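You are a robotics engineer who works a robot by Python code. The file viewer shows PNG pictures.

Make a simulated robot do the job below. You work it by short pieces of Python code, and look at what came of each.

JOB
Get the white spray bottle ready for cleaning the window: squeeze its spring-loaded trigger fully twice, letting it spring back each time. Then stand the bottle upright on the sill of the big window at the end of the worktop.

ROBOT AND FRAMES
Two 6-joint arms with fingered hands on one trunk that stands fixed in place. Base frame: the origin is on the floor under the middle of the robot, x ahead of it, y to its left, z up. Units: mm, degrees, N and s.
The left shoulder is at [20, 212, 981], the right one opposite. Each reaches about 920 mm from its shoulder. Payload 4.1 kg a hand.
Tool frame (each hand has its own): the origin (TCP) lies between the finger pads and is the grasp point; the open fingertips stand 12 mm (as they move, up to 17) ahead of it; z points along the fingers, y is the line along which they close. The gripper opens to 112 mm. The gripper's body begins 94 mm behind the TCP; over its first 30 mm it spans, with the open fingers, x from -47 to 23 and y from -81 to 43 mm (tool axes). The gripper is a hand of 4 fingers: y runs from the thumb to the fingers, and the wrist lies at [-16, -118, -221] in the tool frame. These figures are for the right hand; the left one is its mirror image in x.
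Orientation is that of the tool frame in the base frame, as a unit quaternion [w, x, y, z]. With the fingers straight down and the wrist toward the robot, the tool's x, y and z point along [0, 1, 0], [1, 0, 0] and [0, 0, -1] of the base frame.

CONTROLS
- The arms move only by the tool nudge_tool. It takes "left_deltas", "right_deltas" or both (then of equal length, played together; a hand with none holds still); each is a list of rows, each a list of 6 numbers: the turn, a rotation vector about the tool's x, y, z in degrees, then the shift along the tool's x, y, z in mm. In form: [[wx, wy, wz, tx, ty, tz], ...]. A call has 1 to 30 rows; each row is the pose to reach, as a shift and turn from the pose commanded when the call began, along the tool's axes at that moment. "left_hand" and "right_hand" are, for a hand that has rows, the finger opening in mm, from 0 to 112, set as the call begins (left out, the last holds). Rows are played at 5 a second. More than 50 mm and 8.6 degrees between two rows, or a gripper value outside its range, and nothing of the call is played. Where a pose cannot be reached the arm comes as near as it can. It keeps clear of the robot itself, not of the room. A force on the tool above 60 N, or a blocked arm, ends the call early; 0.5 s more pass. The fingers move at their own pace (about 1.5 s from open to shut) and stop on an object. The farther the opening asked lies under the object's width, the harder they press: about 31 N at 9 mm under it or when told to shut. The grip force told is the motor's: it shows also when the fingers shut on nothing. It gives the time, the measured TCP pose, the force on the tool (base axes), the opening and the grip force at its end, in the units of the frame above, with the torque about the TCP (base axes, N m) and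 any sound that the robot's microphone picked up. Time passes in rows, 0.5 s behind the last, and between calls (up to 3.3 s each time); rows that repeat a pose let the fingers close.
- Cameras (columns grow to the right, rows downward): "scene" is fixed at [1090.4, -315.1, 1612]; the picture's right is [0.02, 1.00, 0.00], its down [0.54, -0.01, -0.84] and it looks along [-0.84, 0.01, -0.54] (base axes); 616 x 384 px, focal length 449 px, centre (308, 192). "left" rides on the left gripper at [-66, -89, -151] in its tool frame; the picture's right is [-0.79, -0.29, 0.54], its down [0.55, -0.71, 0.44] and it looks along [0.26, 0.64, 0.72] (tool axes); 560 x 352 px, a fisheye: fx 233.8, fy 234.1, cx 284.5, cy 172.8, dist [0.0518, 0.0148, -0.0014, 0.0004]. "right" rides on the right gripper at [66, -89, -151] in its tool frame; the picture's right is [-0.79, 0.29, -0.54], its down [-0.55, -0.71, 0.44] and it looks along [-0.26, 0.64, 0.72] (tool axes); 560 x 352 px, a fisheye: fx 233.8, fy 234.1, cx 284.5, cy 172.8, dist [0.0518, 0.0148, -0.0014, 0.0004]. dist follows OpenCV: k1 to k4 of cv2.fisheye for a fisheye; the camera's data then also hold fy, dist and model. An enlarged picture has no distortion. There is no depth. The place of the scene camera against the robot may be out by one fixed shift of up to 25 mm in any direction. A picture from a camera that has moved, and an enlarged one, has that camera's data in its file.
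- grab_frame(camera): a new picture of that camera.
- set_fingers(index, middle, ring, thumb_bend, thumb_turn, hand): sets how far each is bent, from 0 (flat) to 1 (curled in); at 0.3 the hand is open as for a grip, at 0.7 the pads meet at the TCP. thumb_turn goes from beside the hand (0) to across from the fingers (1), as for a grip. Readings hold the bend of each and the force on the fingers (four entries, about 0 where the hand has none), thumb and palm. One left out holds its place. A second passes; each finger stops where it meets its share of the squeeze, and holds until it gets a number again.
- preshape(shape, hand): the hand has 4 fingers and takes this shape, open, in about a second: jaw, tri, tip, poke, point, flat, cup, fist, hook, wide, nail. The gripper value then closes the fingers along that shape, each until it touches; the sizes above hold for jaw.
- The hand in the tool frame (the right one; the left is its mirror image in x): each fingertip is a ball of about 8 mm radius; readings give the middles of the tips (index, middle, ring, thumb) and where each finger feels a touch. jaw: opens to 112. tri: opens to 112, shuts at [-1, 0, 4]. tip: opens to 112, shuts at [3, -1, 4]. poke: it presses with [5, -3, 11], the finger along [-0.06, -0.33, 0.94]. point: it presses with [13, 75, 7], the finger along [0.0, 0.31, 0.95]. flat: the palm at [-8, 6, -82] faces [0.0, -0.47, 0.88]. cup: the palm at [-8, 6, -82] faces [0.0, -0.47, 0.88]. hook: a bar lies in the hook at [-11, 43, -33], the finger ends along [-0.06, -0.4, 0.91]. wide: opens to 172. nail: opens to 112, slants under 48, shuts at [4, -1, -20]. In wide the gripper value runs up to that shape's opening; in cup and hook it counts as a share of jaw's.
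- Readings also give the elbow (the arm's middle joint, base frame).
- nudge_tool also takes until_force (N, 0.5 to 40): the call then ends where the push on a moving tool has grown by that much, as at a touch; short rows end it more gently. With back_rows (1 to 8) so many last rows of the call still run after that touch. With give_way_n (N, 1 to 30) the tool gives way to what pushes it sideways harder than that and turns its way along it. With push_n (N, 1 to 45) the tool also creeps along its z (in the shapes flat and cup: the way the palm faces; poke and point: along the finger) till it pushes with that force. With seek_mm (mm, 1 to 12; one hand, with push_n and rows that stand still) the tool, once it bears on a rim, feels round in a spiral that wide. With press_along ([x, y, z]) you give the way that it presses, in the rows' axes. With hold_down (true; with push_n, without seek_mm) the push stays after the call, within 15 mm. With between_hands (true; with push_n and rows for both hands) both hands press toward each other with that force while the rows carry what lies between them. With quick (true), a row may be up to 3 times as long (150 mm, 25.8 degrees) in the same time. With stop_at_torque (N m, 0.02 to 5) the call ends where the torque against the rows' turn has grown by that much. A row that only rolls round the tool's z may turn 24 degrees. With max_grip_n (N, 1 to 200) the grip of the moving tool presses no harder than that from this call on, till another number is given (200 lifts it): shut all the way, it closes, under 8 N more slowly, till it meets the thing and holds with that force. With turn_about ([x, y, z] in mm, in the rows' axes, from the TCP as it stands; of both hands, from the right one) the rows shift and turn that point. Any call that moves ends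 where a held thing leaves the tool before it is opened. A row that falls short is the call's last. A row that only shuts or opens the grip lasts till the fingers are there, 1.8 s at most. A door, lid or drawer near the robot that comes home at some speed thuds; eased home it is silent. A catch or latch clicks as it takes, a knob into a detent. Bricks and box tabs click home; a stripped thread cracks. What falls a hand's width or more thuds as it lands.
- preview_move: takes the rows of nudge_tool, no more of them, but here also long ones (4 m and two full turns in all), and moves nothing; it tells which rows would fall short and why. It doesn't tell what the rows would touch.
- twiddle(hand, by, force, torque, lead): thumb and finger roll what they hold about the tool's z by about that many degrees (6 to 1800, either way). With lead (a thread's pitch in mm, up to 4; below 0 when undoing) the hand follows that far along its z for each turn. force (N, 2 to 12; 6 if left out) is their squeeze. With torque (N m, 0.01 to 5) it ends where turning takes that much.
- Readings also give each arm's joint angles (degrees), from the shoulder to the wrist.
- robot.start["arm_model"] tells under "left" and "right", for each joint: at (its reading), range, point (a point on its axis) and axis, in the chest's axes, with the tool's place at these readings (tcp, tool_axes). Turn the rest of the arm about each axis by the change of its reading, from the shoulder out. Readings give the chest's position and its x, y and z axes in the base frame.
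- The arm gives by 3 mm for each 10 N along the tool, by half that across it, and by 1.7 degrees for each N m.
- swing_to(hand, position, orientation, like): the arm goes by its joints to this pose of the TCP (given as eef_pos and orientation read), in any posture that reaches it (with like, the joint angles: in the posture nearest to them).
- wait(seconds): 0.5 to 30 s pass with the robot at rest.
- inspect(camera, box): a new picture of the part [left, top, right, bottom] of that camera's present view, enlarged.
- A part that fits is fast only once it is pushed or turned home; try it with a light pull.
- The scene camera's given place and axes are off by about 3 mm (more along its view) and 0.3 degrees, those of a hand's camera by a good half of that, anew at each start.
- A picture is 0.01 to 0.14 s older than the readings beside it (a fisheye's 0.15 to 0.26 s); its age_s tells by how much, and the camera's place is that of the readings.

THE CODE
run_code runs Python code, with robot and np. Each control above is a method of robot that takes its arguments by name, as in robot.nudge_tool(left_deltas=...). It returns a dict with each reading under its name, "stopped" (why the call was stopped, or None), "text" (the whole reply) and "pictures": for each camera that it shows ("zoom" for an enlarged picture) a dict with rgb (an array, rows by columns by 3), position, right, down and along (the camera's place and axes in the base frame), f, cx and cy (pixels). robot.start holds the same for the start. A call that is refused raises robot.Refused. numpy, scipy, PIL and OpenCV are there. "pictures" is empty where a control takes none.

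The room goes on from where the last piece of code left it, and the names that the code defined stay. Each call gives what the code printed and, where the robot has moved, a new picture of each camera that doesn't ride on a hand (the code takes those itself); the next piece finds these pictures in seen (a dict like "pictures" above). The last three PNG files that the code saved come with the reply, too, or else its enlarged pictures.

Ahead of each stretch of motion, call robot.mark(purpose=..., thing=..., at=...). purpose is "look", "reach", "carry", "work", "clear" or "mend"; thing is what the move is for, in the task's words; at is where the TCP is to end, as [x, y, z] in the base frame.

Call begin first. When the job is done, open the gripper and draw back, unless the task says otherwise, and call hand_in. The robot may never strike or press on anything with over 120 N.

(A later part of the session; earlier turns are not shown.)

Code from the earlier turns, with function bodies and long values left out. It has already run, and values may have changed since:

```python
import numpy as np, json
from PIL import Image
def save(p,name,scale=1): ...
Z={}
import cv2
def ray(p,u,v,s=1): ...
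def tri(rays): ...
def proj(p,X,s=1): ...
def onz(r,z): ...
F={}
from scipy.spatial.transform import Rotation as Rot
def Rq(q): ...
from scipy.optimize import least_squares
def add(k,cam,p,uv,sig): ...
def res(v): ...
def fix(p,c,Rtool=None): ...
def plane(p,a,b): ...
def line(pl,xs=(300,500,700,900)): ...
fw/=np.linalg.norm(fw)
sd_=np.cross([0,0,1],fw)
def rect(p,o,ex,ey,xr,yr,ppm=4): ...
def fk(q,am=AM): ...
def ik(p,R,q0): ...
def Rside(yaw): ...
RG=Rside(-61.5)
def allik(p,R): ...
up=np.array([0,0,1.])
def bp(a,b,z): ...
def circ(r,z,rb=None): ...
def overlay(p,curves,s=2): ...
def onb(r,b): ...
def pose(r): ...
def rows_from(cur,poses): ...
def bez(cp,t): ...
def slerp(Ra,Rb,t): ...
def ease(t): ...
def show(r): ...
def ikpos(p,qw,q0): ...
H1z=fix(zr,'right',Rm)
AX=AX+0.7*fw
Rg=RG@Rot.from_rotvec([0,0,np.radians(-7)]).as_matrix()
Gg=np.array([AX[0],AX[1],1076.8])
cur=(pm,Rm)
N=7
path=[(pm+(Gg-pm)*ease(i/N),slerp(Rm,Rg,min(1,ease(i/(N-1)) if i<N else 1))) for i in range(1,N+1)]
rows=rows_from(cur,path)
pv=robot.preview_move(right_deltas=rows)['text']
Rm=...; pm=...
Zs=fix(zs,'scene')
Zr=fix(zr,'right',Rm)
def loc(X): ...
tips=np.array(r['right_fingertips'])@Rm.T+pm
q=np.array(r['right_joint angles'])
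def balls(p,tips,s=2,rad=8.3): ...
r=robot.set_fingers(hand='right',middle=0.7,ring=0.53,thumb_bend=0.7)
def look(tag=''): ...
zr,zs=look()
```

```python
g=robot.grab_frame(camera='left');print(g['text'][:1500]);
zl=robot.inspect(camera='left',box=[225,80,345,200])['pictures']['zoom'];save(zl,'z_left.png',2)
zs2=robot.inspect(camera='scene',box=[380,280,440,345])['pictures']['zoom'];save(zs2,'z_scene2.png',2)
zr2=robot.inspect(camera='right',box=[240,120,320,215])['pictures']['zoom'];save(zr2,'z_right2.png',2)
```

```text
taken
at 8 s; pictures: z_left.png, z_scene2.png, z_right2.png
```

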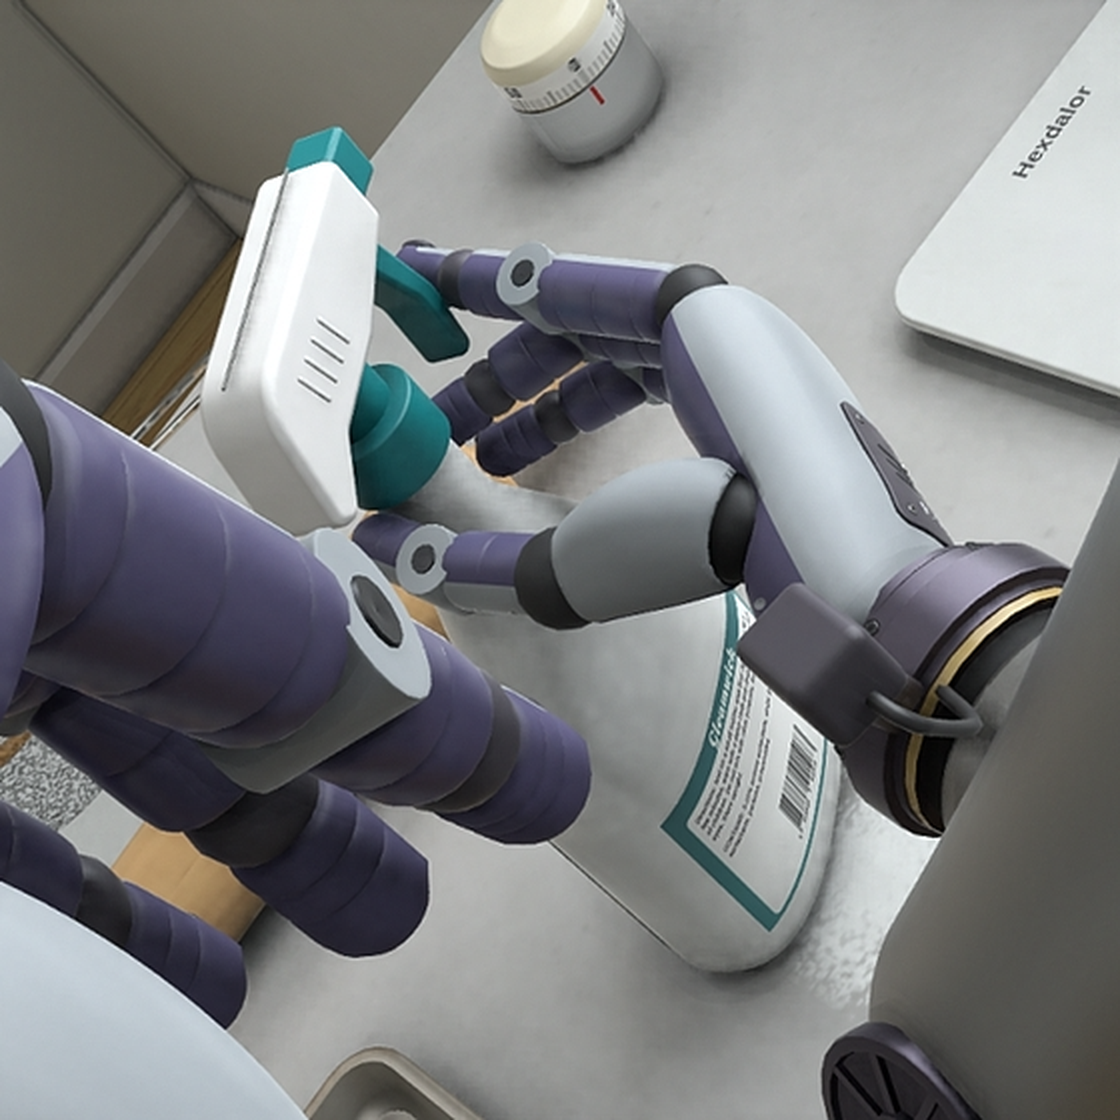

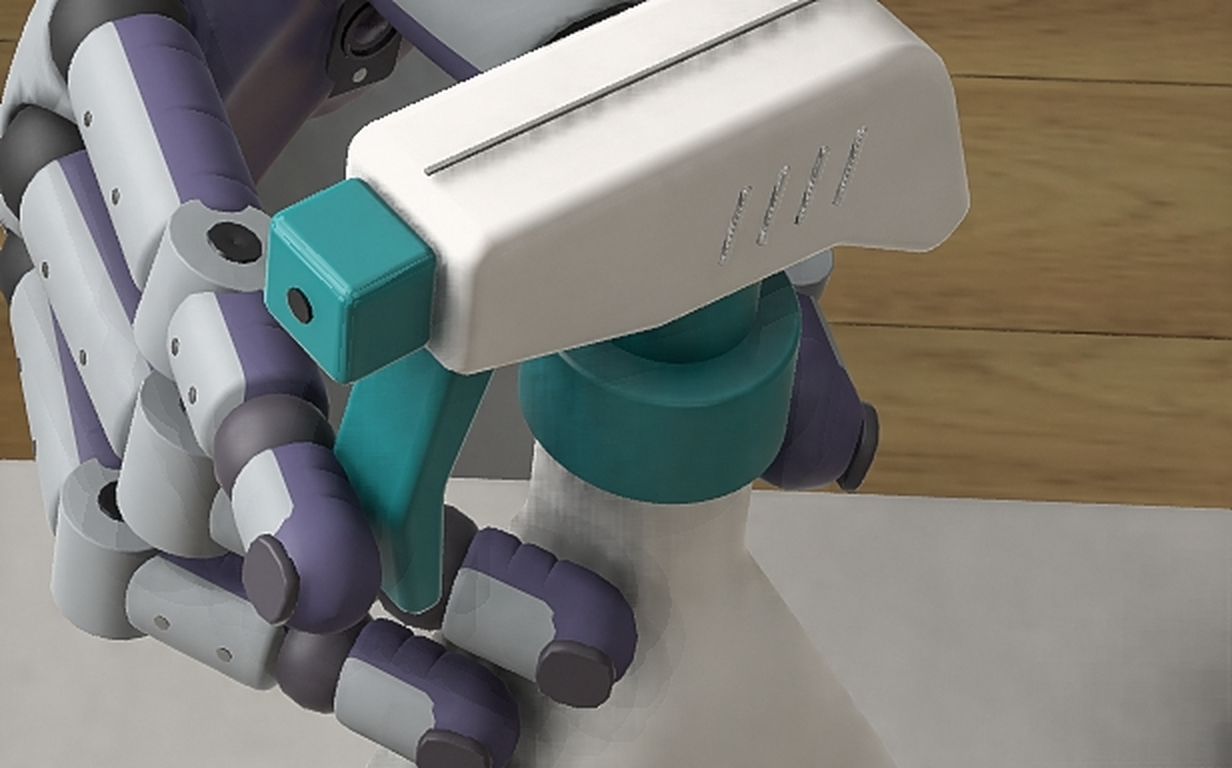

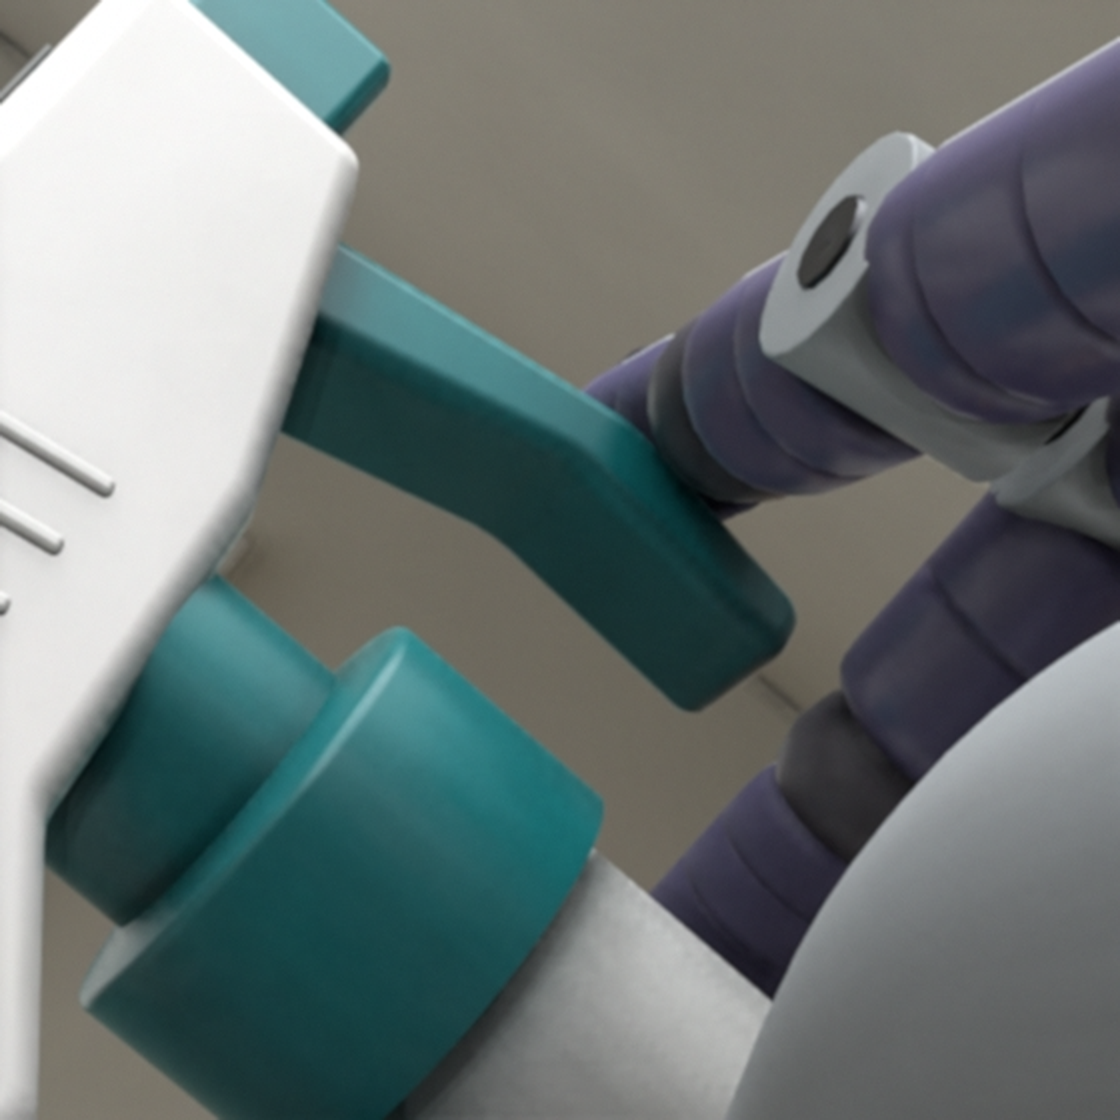

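```python
B0=np.stack([fw,sd_,up],1)
MOD={k:loc(F[k])[0]-[0,0,1076] for k in F if k.startswith(('seam','rib','noz'))}
def fitpose(ob,x0=None):
    def f(v):
        R=Rot.from_rotvec(np.radians(v[3:])).as_matrix();out=[]
        for p,k,uv in ob:
            X=AX+B0@(R@MOD[k]+v[:3]+[0,0,1076]);o,d=ray(p,*uv,2)
            out+=list((np.eye(3)-np.outer(d,d))@(X-o))
        return np.array(out)
    s=least_squares(f,np.zeros(6) if x0 is None else x0);return s.x,np.sqrt(np.mean(s.fun**2))
pm,Rm=pose(r)
Zl=fix(zl,'left');Zs2=fix(zs2,'scene');Zs=fix(zs,'scene');Zr=fix(zr,'right',Rm)
ob=[(Zl,'seam_rear',(224,388)),(Zl,'seam_front',(288,171)),(Zl,'rib1top',(299,381)),(Zl,'rib1bot',(329,401)),(Zl,'rib4top',(318,319)),(Zl,'rib4bot',(347,341)),
(Zs2,'seam_front',(426,172)),(Zs2,'noz_top_front_right',(274,214)),(Zs2,'noz_top_front_left',(348,295)),(Zs2,'noz_bot_front_right',(267,293)),(Zs,'seam_rear',(734,179))]
v,e=fitpose(ob);print(v,e)
v2,e=fitpose(ob+[(Zr,'rib1top',(512,365)),(Zr,'rib1bot',(571,397)),(Zr,'rib4top',(572,304)),(Zr,'rib4bot',(626,334))]);print(v2,e)
print('label corners before',[onb(ray(fix(Z['left'],'left'),*uv,2),-22) for uv in [(772,934),(661,834)]],'now',[onb(ray(Zl,*uv,2),-22) for uv in [(772,930),(660,826)]])
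Rb=B0@Rot.from_rotvec(np.radians(v[3:])).as_matrix();ob_=AX+B0@(v[:3]+[0,0,1076])
print('neck in tool',Rm.T@(ob_-pm),'axes in tool',Rm.T@Rb)
a=rect(fix(zr2,'right',Rm),ob_-6*Rb[:,1]-1076*Rb[:,2],Rb[:,0],Rb[:,2],(0,70),(1060,1150),8)
b=rect(H1z,AX-6*sd_,fw,up,(0,70),(1060,1150),8)
Image.fromarray(np.hstack([a,b])).save('rect.png')
```

```text
[ 6.14  2.73  0.23  2.94  2.26 -1.99] 0.8814271056353971
[ 4.52  0.88  0.56  1.46  3.17 -2.29] 0.8451624142948109
label corners before [array([-47.22, -22.  , 903.79]), array([-47.28, -22.  , 972.42])] now [array([-46.03, -22.  , 904.17]), array([-45.34, -22.  , 973.66])]
neck in tool [0.05 8.21 1.63] axes in tool [[-0.16  0.04  0.99]
 [ 0.99  0.04  0.16]
 [-0.03  1.   -0.05]]
at 8 s; pictures: rect.png
```

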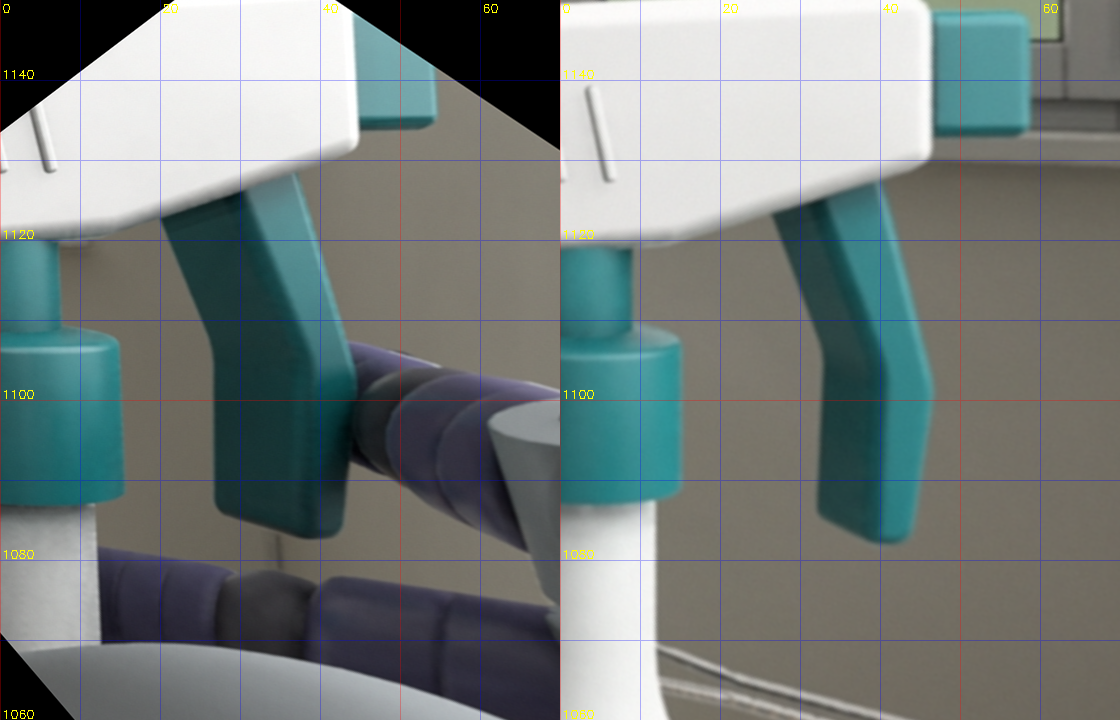

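```python
def brief(r):
    print('stopped',r['stopped'],'t',r['t'])
    t=r['text'];i=t.find('right_eef');j=t.find('chest position');print(t[i:j].strip())
    rest=[l for l in t.splitlines() if not l.startswith(('left','right','chest','t:'))]
    if rest: print(rest)
r=robot.wait(seconds=0.5);brief(r)
zr,zs=look()
```

```text
stopped None t 8.9
right_eef_pos: [638.8, -137.3, 1075.8]
right_orientation: [-0.136, 0.672, 0.213, 0.696]
right_ft_force: [-1.7, 2.9, -0.2]
right_mean force: [-0.59, 2.23, 0.07]
right_ft_torque: [0.26, 0.06, -0.03]
right_gripper_width: 63.4
right_grasp_force: 11.8
right_shape: fingers
right_bend: [0.28, 0.57, 0.53, 0.69, 1.0]
right_finger forces: [4.6, 6.0, 0.1, 0.1, 13.0, 0.0]
right_fingertips: [[12.1, 66.7, 2.2], [-10.9, 23.0, 9.5], [-31.0, 32.7, 0.3], [3.6, -11.0, 3.2]]
right_touch: [[13.7, 55.9, -8.6], [-11.7, 19.3, 5.4], -, [3.6, -5.5, 2.1]]
right_joint angles: [-21.7, 35.0, 0.0, 118.2, 29.1, -73.2, 52.2]
right_elbow: [244.1, -221.1, 1276.9]
at 9 s; pictures: scene, z_right.png, z_scene.png
```

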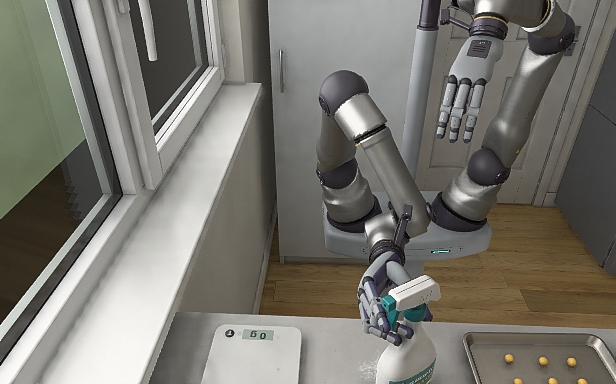

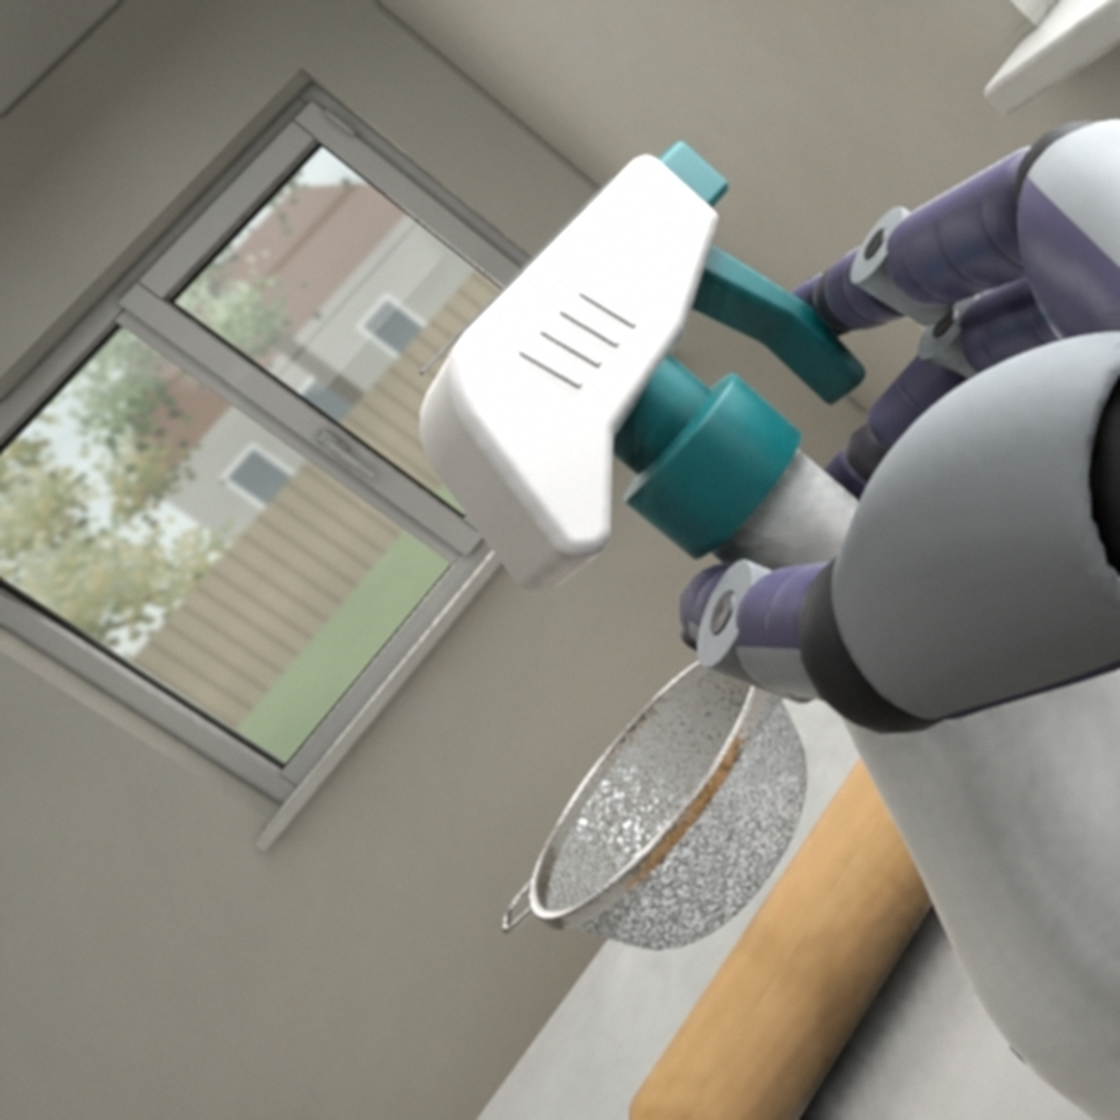

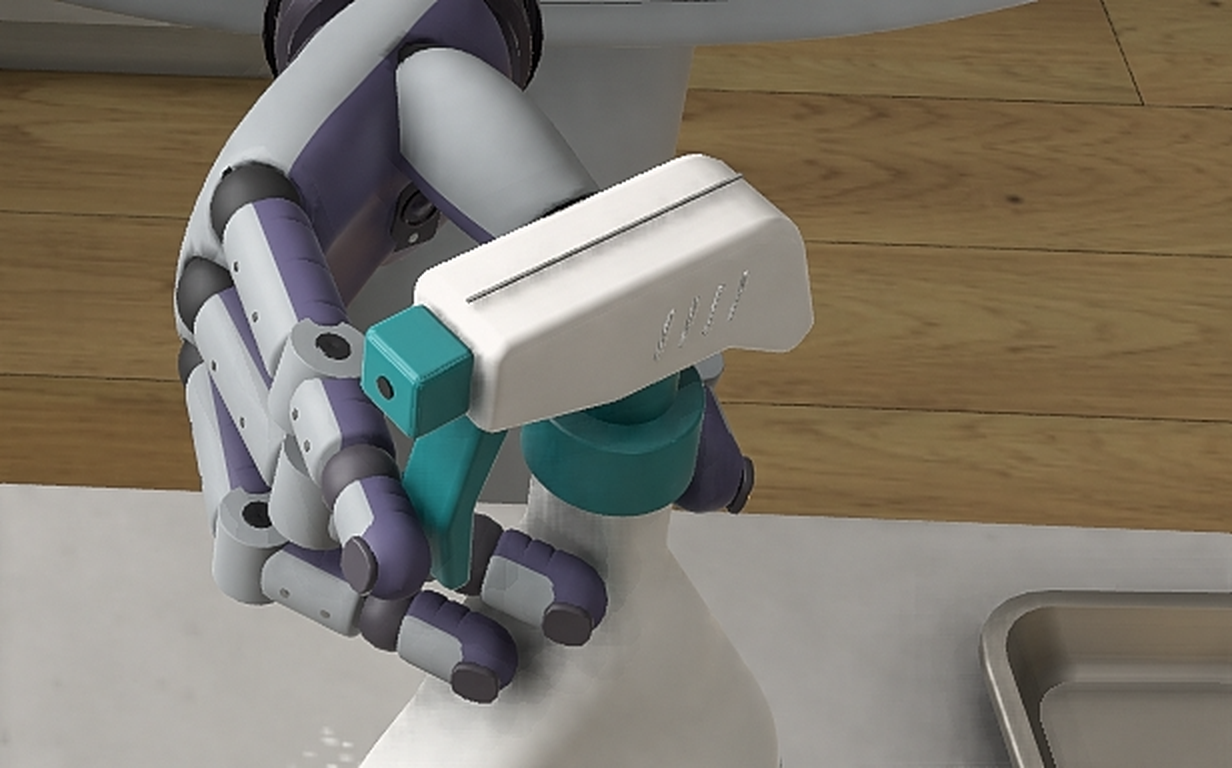

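```python
pm,Rm=pose(r)
robot.mark(purpose="work",thing="spring-loaded trigger of the white spray bottle",at=[float(v) for v in pm.round(1)])
r=robot.set_fingers(hand='right',index=0.7,ring=0.58);brief(r)
zr,zs=look()
```

```text
stopped None t 9.7
right_eef_pos: [637.8, -137.0, 1077.3]
right_orientation: [-0.133, 0.671, 0.215, 0.697]
right_ft_force: [-1.1, 2.6, 3.9]
right_mean force: [-0.48, 2.26, 1.78]
right_ft_torque: [0.14, 0.06, -0.02]
right_gripper_width: 64.5
right_grasp_force: 13.0
right_shape: fingers
right_bend: [0.28, 0.58, 0.56, 0.69, 1.0]
right_finger forces: [3.2, 6.3, 2.7, 0.1, 15.5, 0.0]
right_fingertips: [[12.4, 67.4, 1.7], [-10.8, 20.6, 7.9], [-31.5, 28.3, 0.1], [-0.3, -9.0, 3.5]]
right_touch: [[13.8, 58.0, -8.6], [-11.0, 19.3, 2.3], [-32.6, 21.4, -1.1], [-1.9, -5.9, 0.5]]
right_joint angles: [-21.7, 34.9, 0.0, 118.2, 29.0, -73.3, 51.9]
right_elbow: [243.7, -223.8, 1281.2]
at 10 s; pictures: scene, z_right.png, z_scene.png
```

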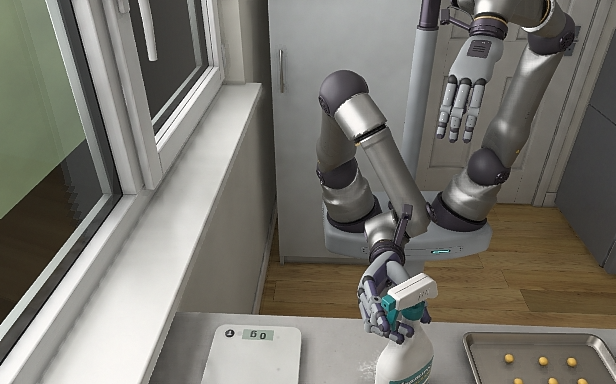

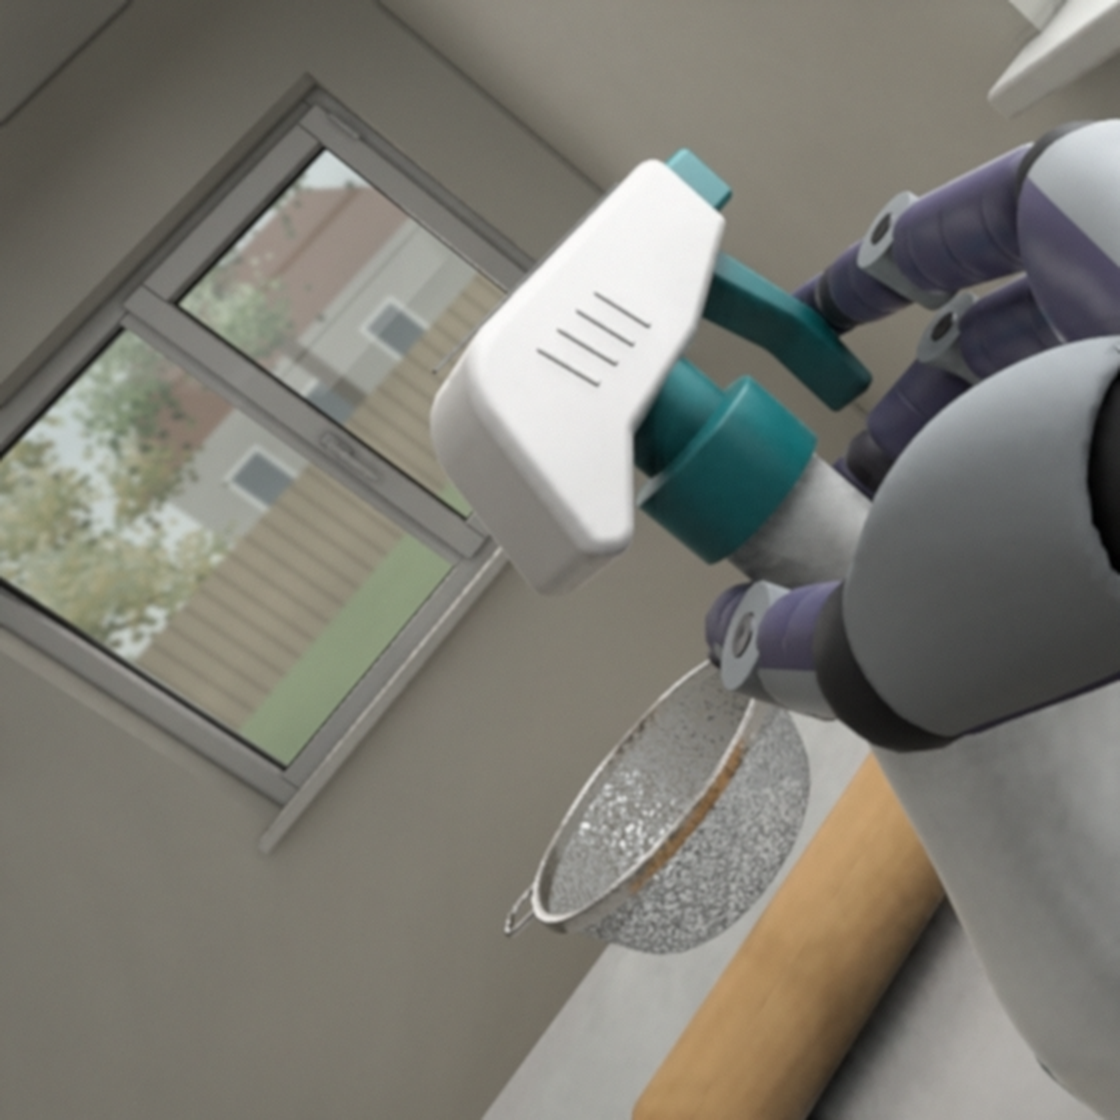

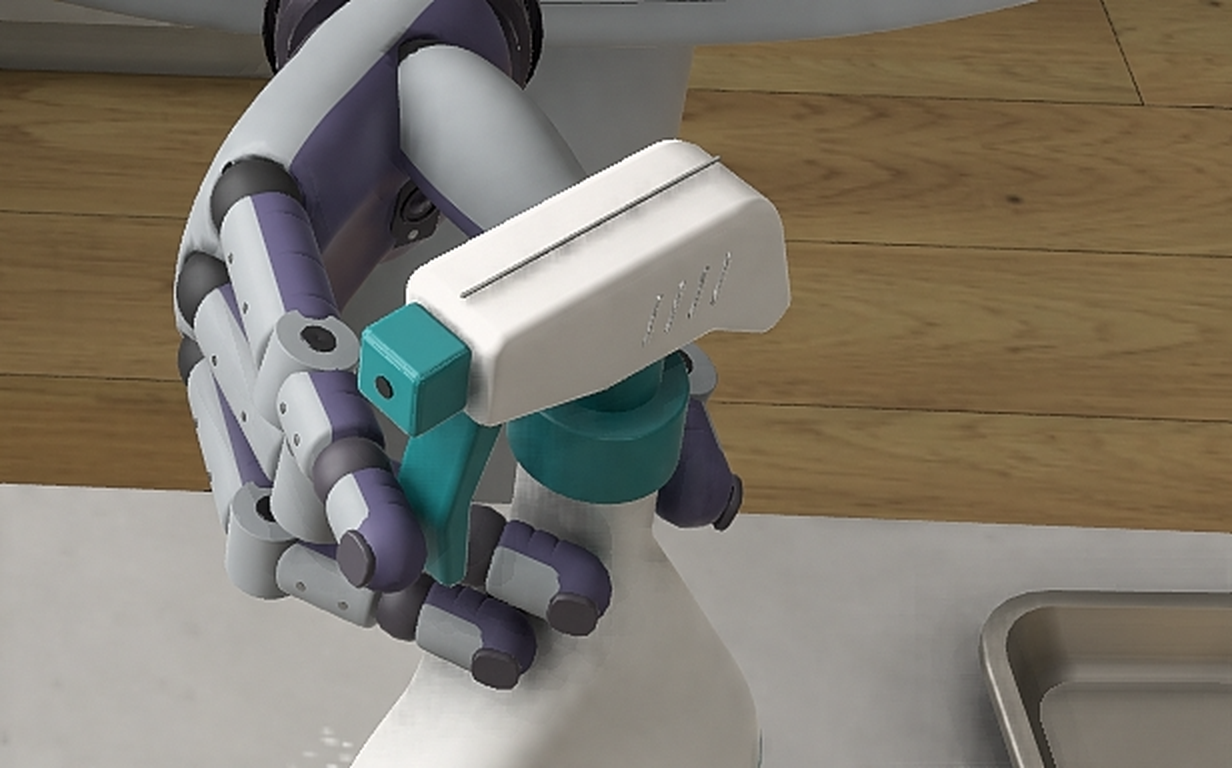

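```python
r=robot.wait(seconds=1.0);brief(r)
zr,zs=look()
```

```text
stopped None t 10.7
right_eef_pos: [637.9, -137.2, 1077.5]
right_orientation: [-0.133, 0.671, 0.215, 0.697]
right_ft_force: [-0.4, 1.6, 4.1]
right_mean force: [-0.77, 2.51, 3.67]
right_ft_torque: [0.06, 0.0, -0.04]
right_gripper_width: 65.4
right_grasp_force: 14.4
right_shape: fingers
right_bend: [0.27, 0.59, 0.57, 0.69, 1.0]
right_finger forces: [3.6, 5.7, 4.3, 0.1, 16.0, 0.1]
right_fingertips: [[12.4, 67.4, 1.7], [-10.8, 20.6, 7.9], [-31.1, 26.5, 0.4], [-4.2, -10.8, 2.5]]
right_touch: [[12.9, 57.4, -8.4], [-10.9, 19.6, 0.1], [-32.8, 22.2, -1.6], [-4.9, -5.6, -0.2]]
right_joint angles: [-21.7, 34.9, 0.0, 118.2, 29.0, -73.4, 51.9]
right_elbow: [243.7, -223.8, 1281.2]
at 11 s; pictures: scene, z_right.png, z_scene.png
```

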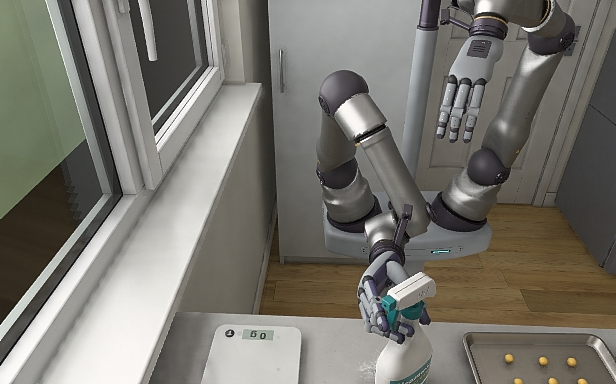

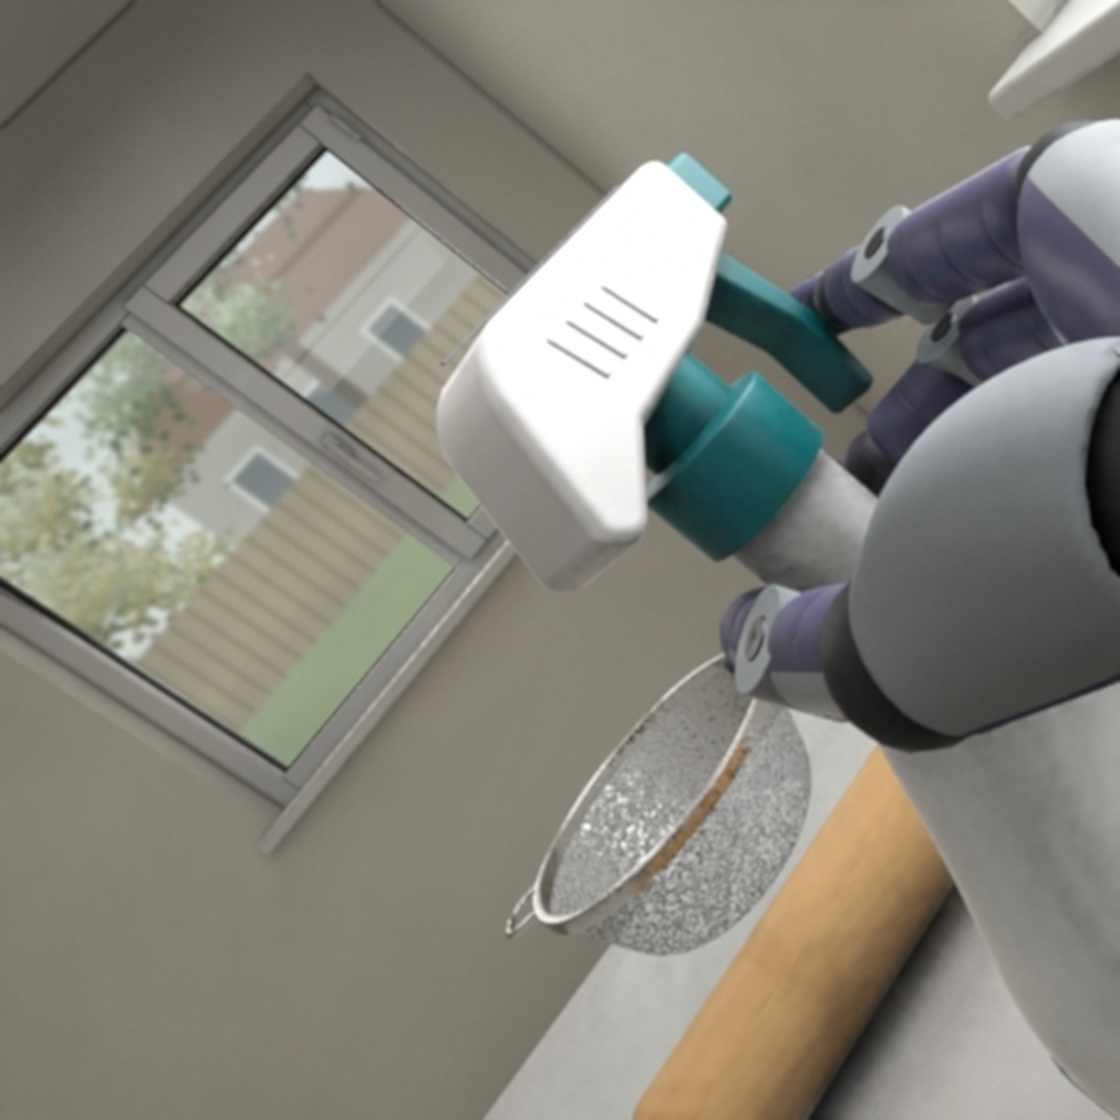

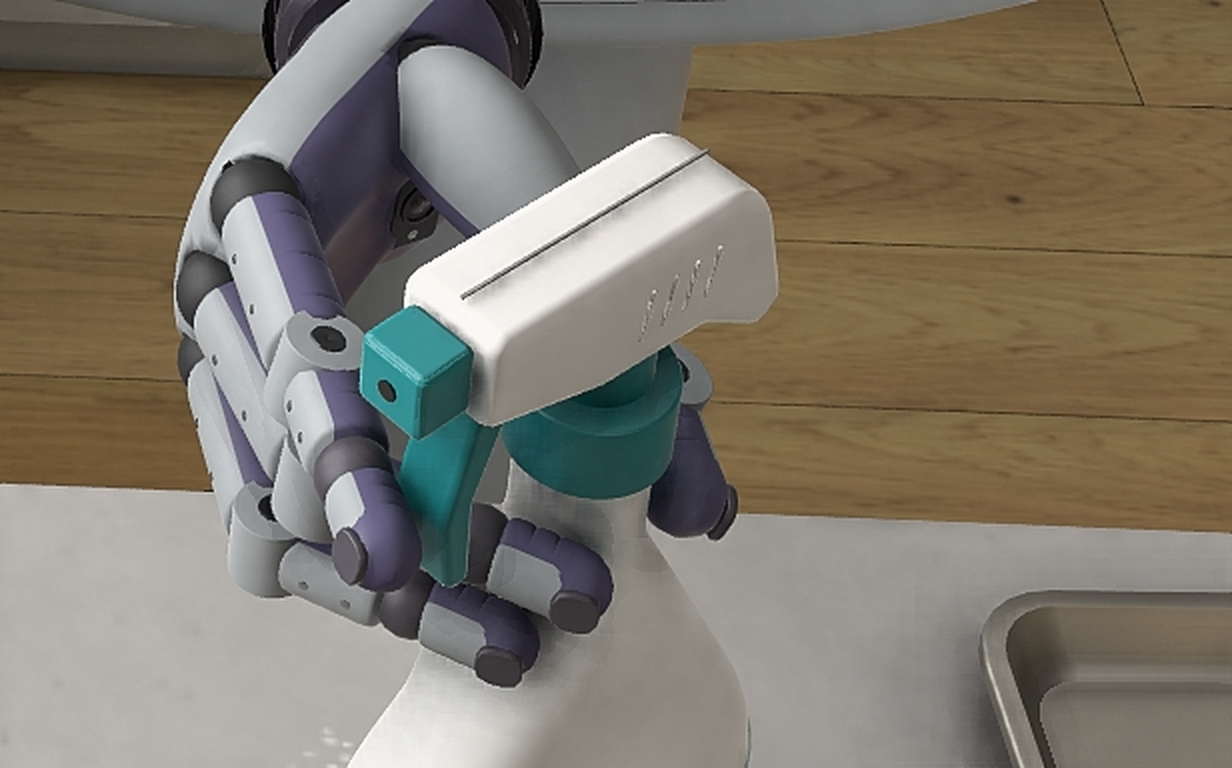

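```python
pm,Rm=pose(r)
zl=robot.inspect(camera='left',box=[225,80,345,200])['pictures']['zoom'];save(zl,'z_left.png',2)
Zs=fix(zs,'scene');Zr=fix(zr,'right',Rm)
ob=[(Zs,'seam_rear',(707,151)),(Zs,'seam_front',(462,296)),(Zs,'noz_top_front_right',(365,338)),(Zs,'noz_top_front_left',(421,386)),(Zs,'noz_bot_front_right',(360,391)),
(Zr,'rib1top',(550,342)),(Zr,'rib1bot',(608,376)),(Zr,'rib4top',(605,289)),(Zr,'rib4bot',(656,321)),(Zr,'seam_rear',(443,364))]
v,e=fitpose(ob);print(v,e)
```

```text
[ 4.14 -6.69 -0.17  1.05  2.93  6.04] 0.3594098512360791
at 11 s; pictures: z_left.png
```

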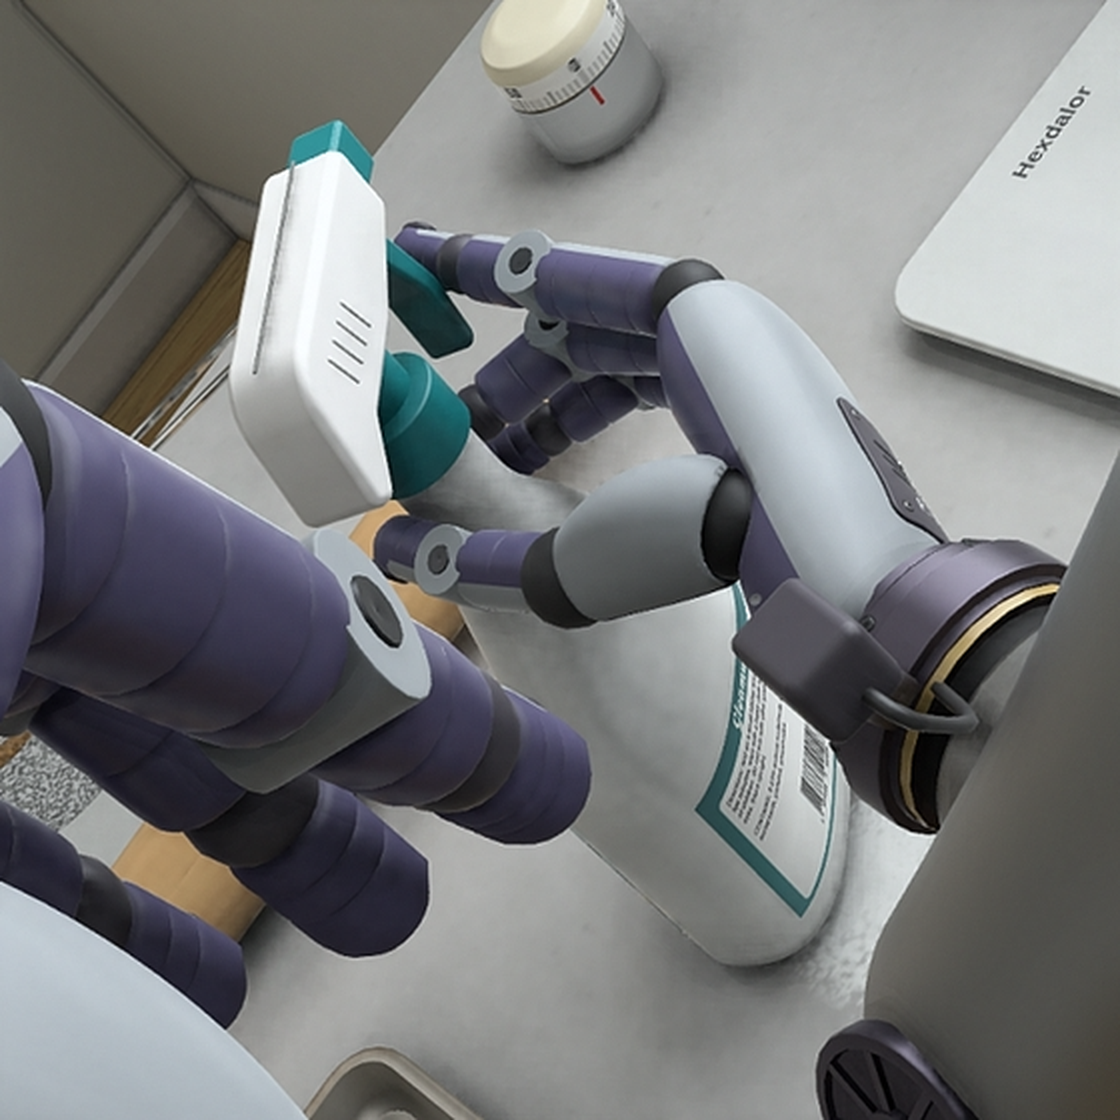

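```python
robot.mark(purpose="mend",thing="white spray bottle",at=[float(v) for v in pm.round(1)])
r=robot.nudge_tool(right_deltas=[[0,0,0,0,0,0]],right_hand=112);brief(r)
zr,zs=look()
zl=robot.inspect(camera='left',box=[225,80,345,200])['pictures']['zoom'];save(zl,'z_left.png',2)
```

```text
stopped None t 11.4
right_eef_pos: [639.0, -137.9, 1075.2]
right_orientation: [-0.132, 0.672, 0.216, 0.696]
right_ft_force: [-0.6, 1.1, 1.1]
right_mean force: [-0.77, 1.99, 2.78]
right_ft_torque: [0.06, 0.0, 0.01]
right_gripper_width: 35.8
right_grasp_force: 0.0
right_shape: jaw
right_bend: [0.26, 0.58, 0.55, 0.68, 1.0]
right_finger forces: [0.0, 0.0, 0.0, 0.1, 1.7, 0.0]
right_fingertips: [[13.0, 69.2, 0.3], [-10.9, 21.6, 8.8], [-31.2, 28.4, 1.2], [-2.8, -14.1, 4.2]]
right_touch: [-, -, -, [-4.8, -8.0, -0.9]]
right_joint angles: [-21.6, 35.0, 0.0, 118.3, 28.9, -73.4, 51.9]
right_elbow: [244.0, -225.3, 1278.8]
right joints allow a turn about the tool's z of: [60.0, -250.0]
at 13 s; pictures: scene, z_right.png, z_scene.png, z_left.png
```

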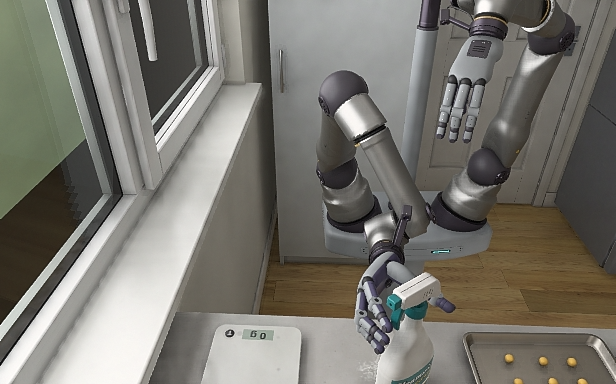

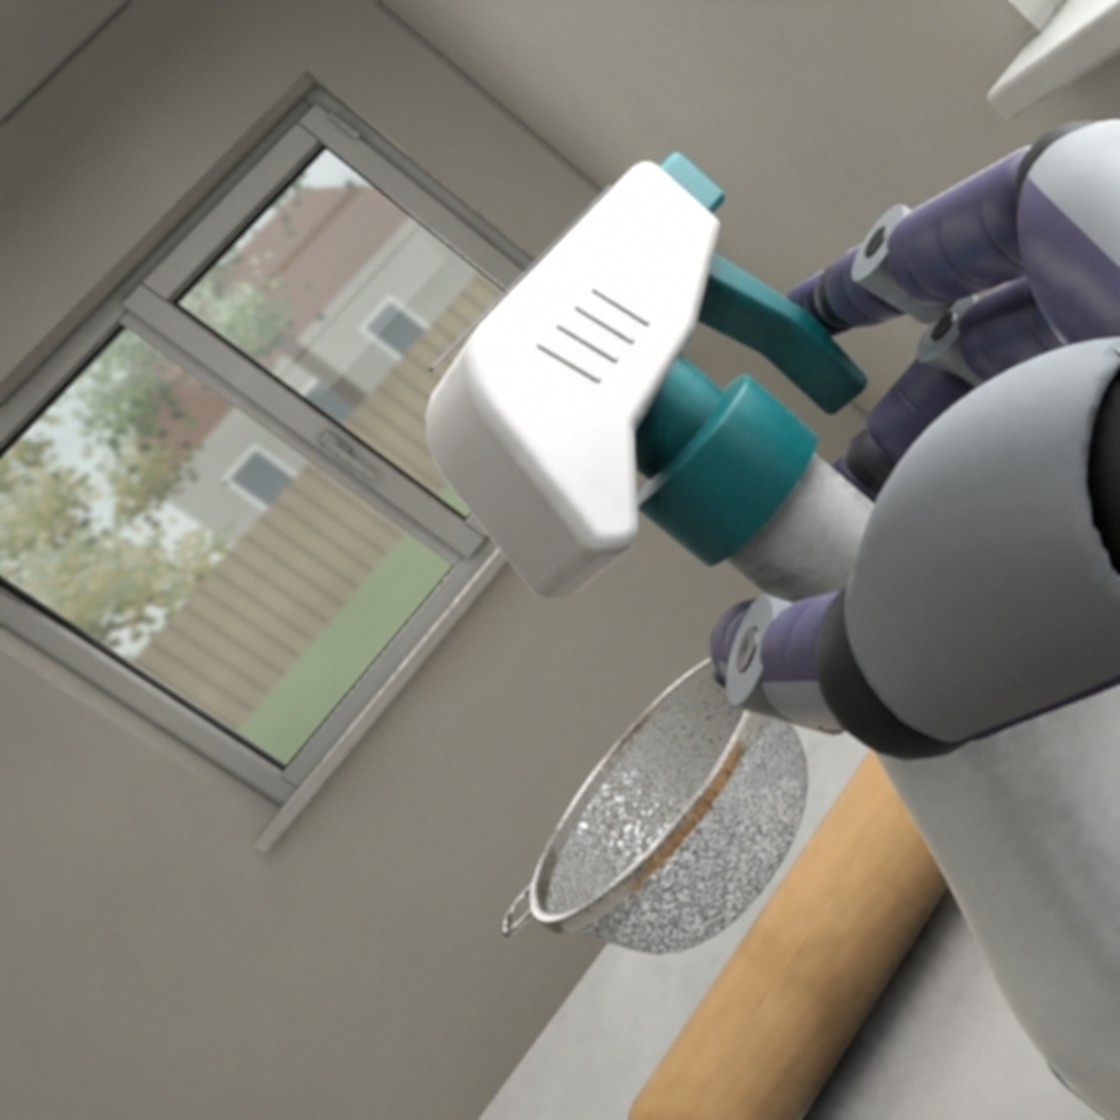

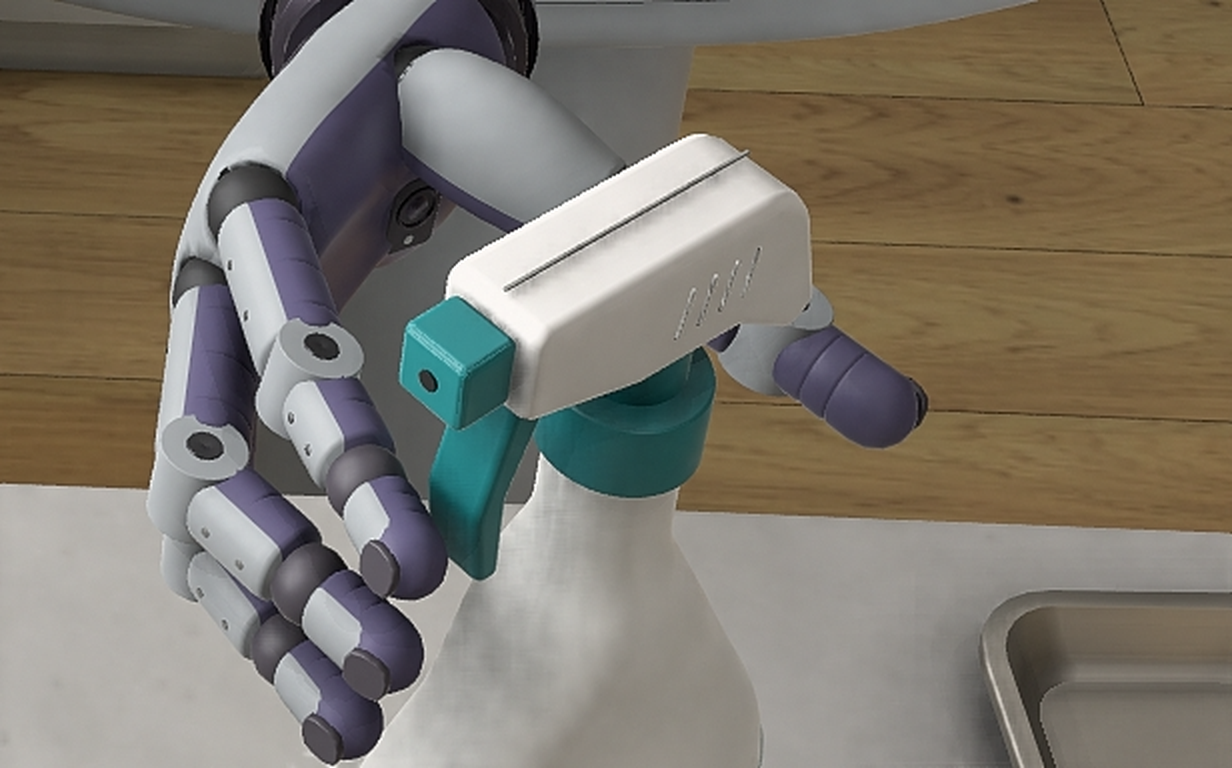

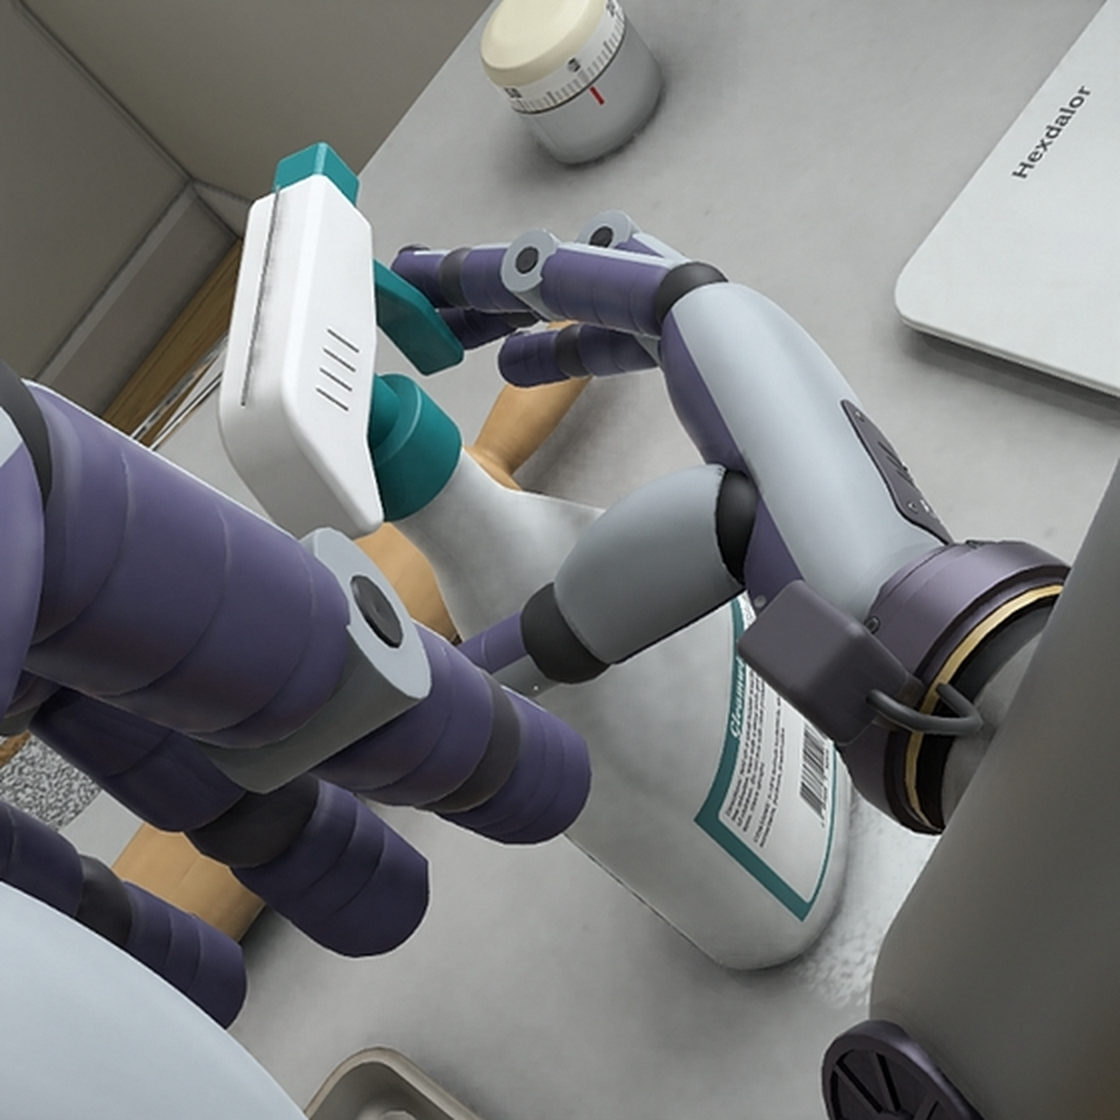

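```python
zr=robot.inspect(camera='right',box=[140,90,340,320])['pictures']['zoom'];save(zr,'z_right.png',2)
pm,Rm=pose(r)
Zs=fix(zs,'scene');Zl=fix(zl,'left')
ob=[(Zs,'seam_rear',(747,153)),(Zs,'seam_front',(506,289)),(Zs,'noz_top_front_right',(405,327)),(Zs,'noz_top_front_left',(463,375)),(Zs,'noz_bot_front_right',(400,381)),
(Zl,'seam_rear',(244,405)),(Zl,'seam_front',(278,187)),(Zl,'rib1top',(318,390)),(Zl,'rib1bot',(347,409)),(Zl,'rib4top',(331,329)),(Zl,'rib4bot',(358,351))]
v,e=fitpose(ob);print(v,e)
print(zr['position'],pm+Rm@[66,-89,-151])
```

```text
[ 1.83 -4.11 -0.23  0.49 -0.09  6.8 ] 0.18658857638249018
[ 458.9 -125.6 1128.2] [ 460.09 -125.46 1129.18]
at 15 s; pictures: z_right.png
```

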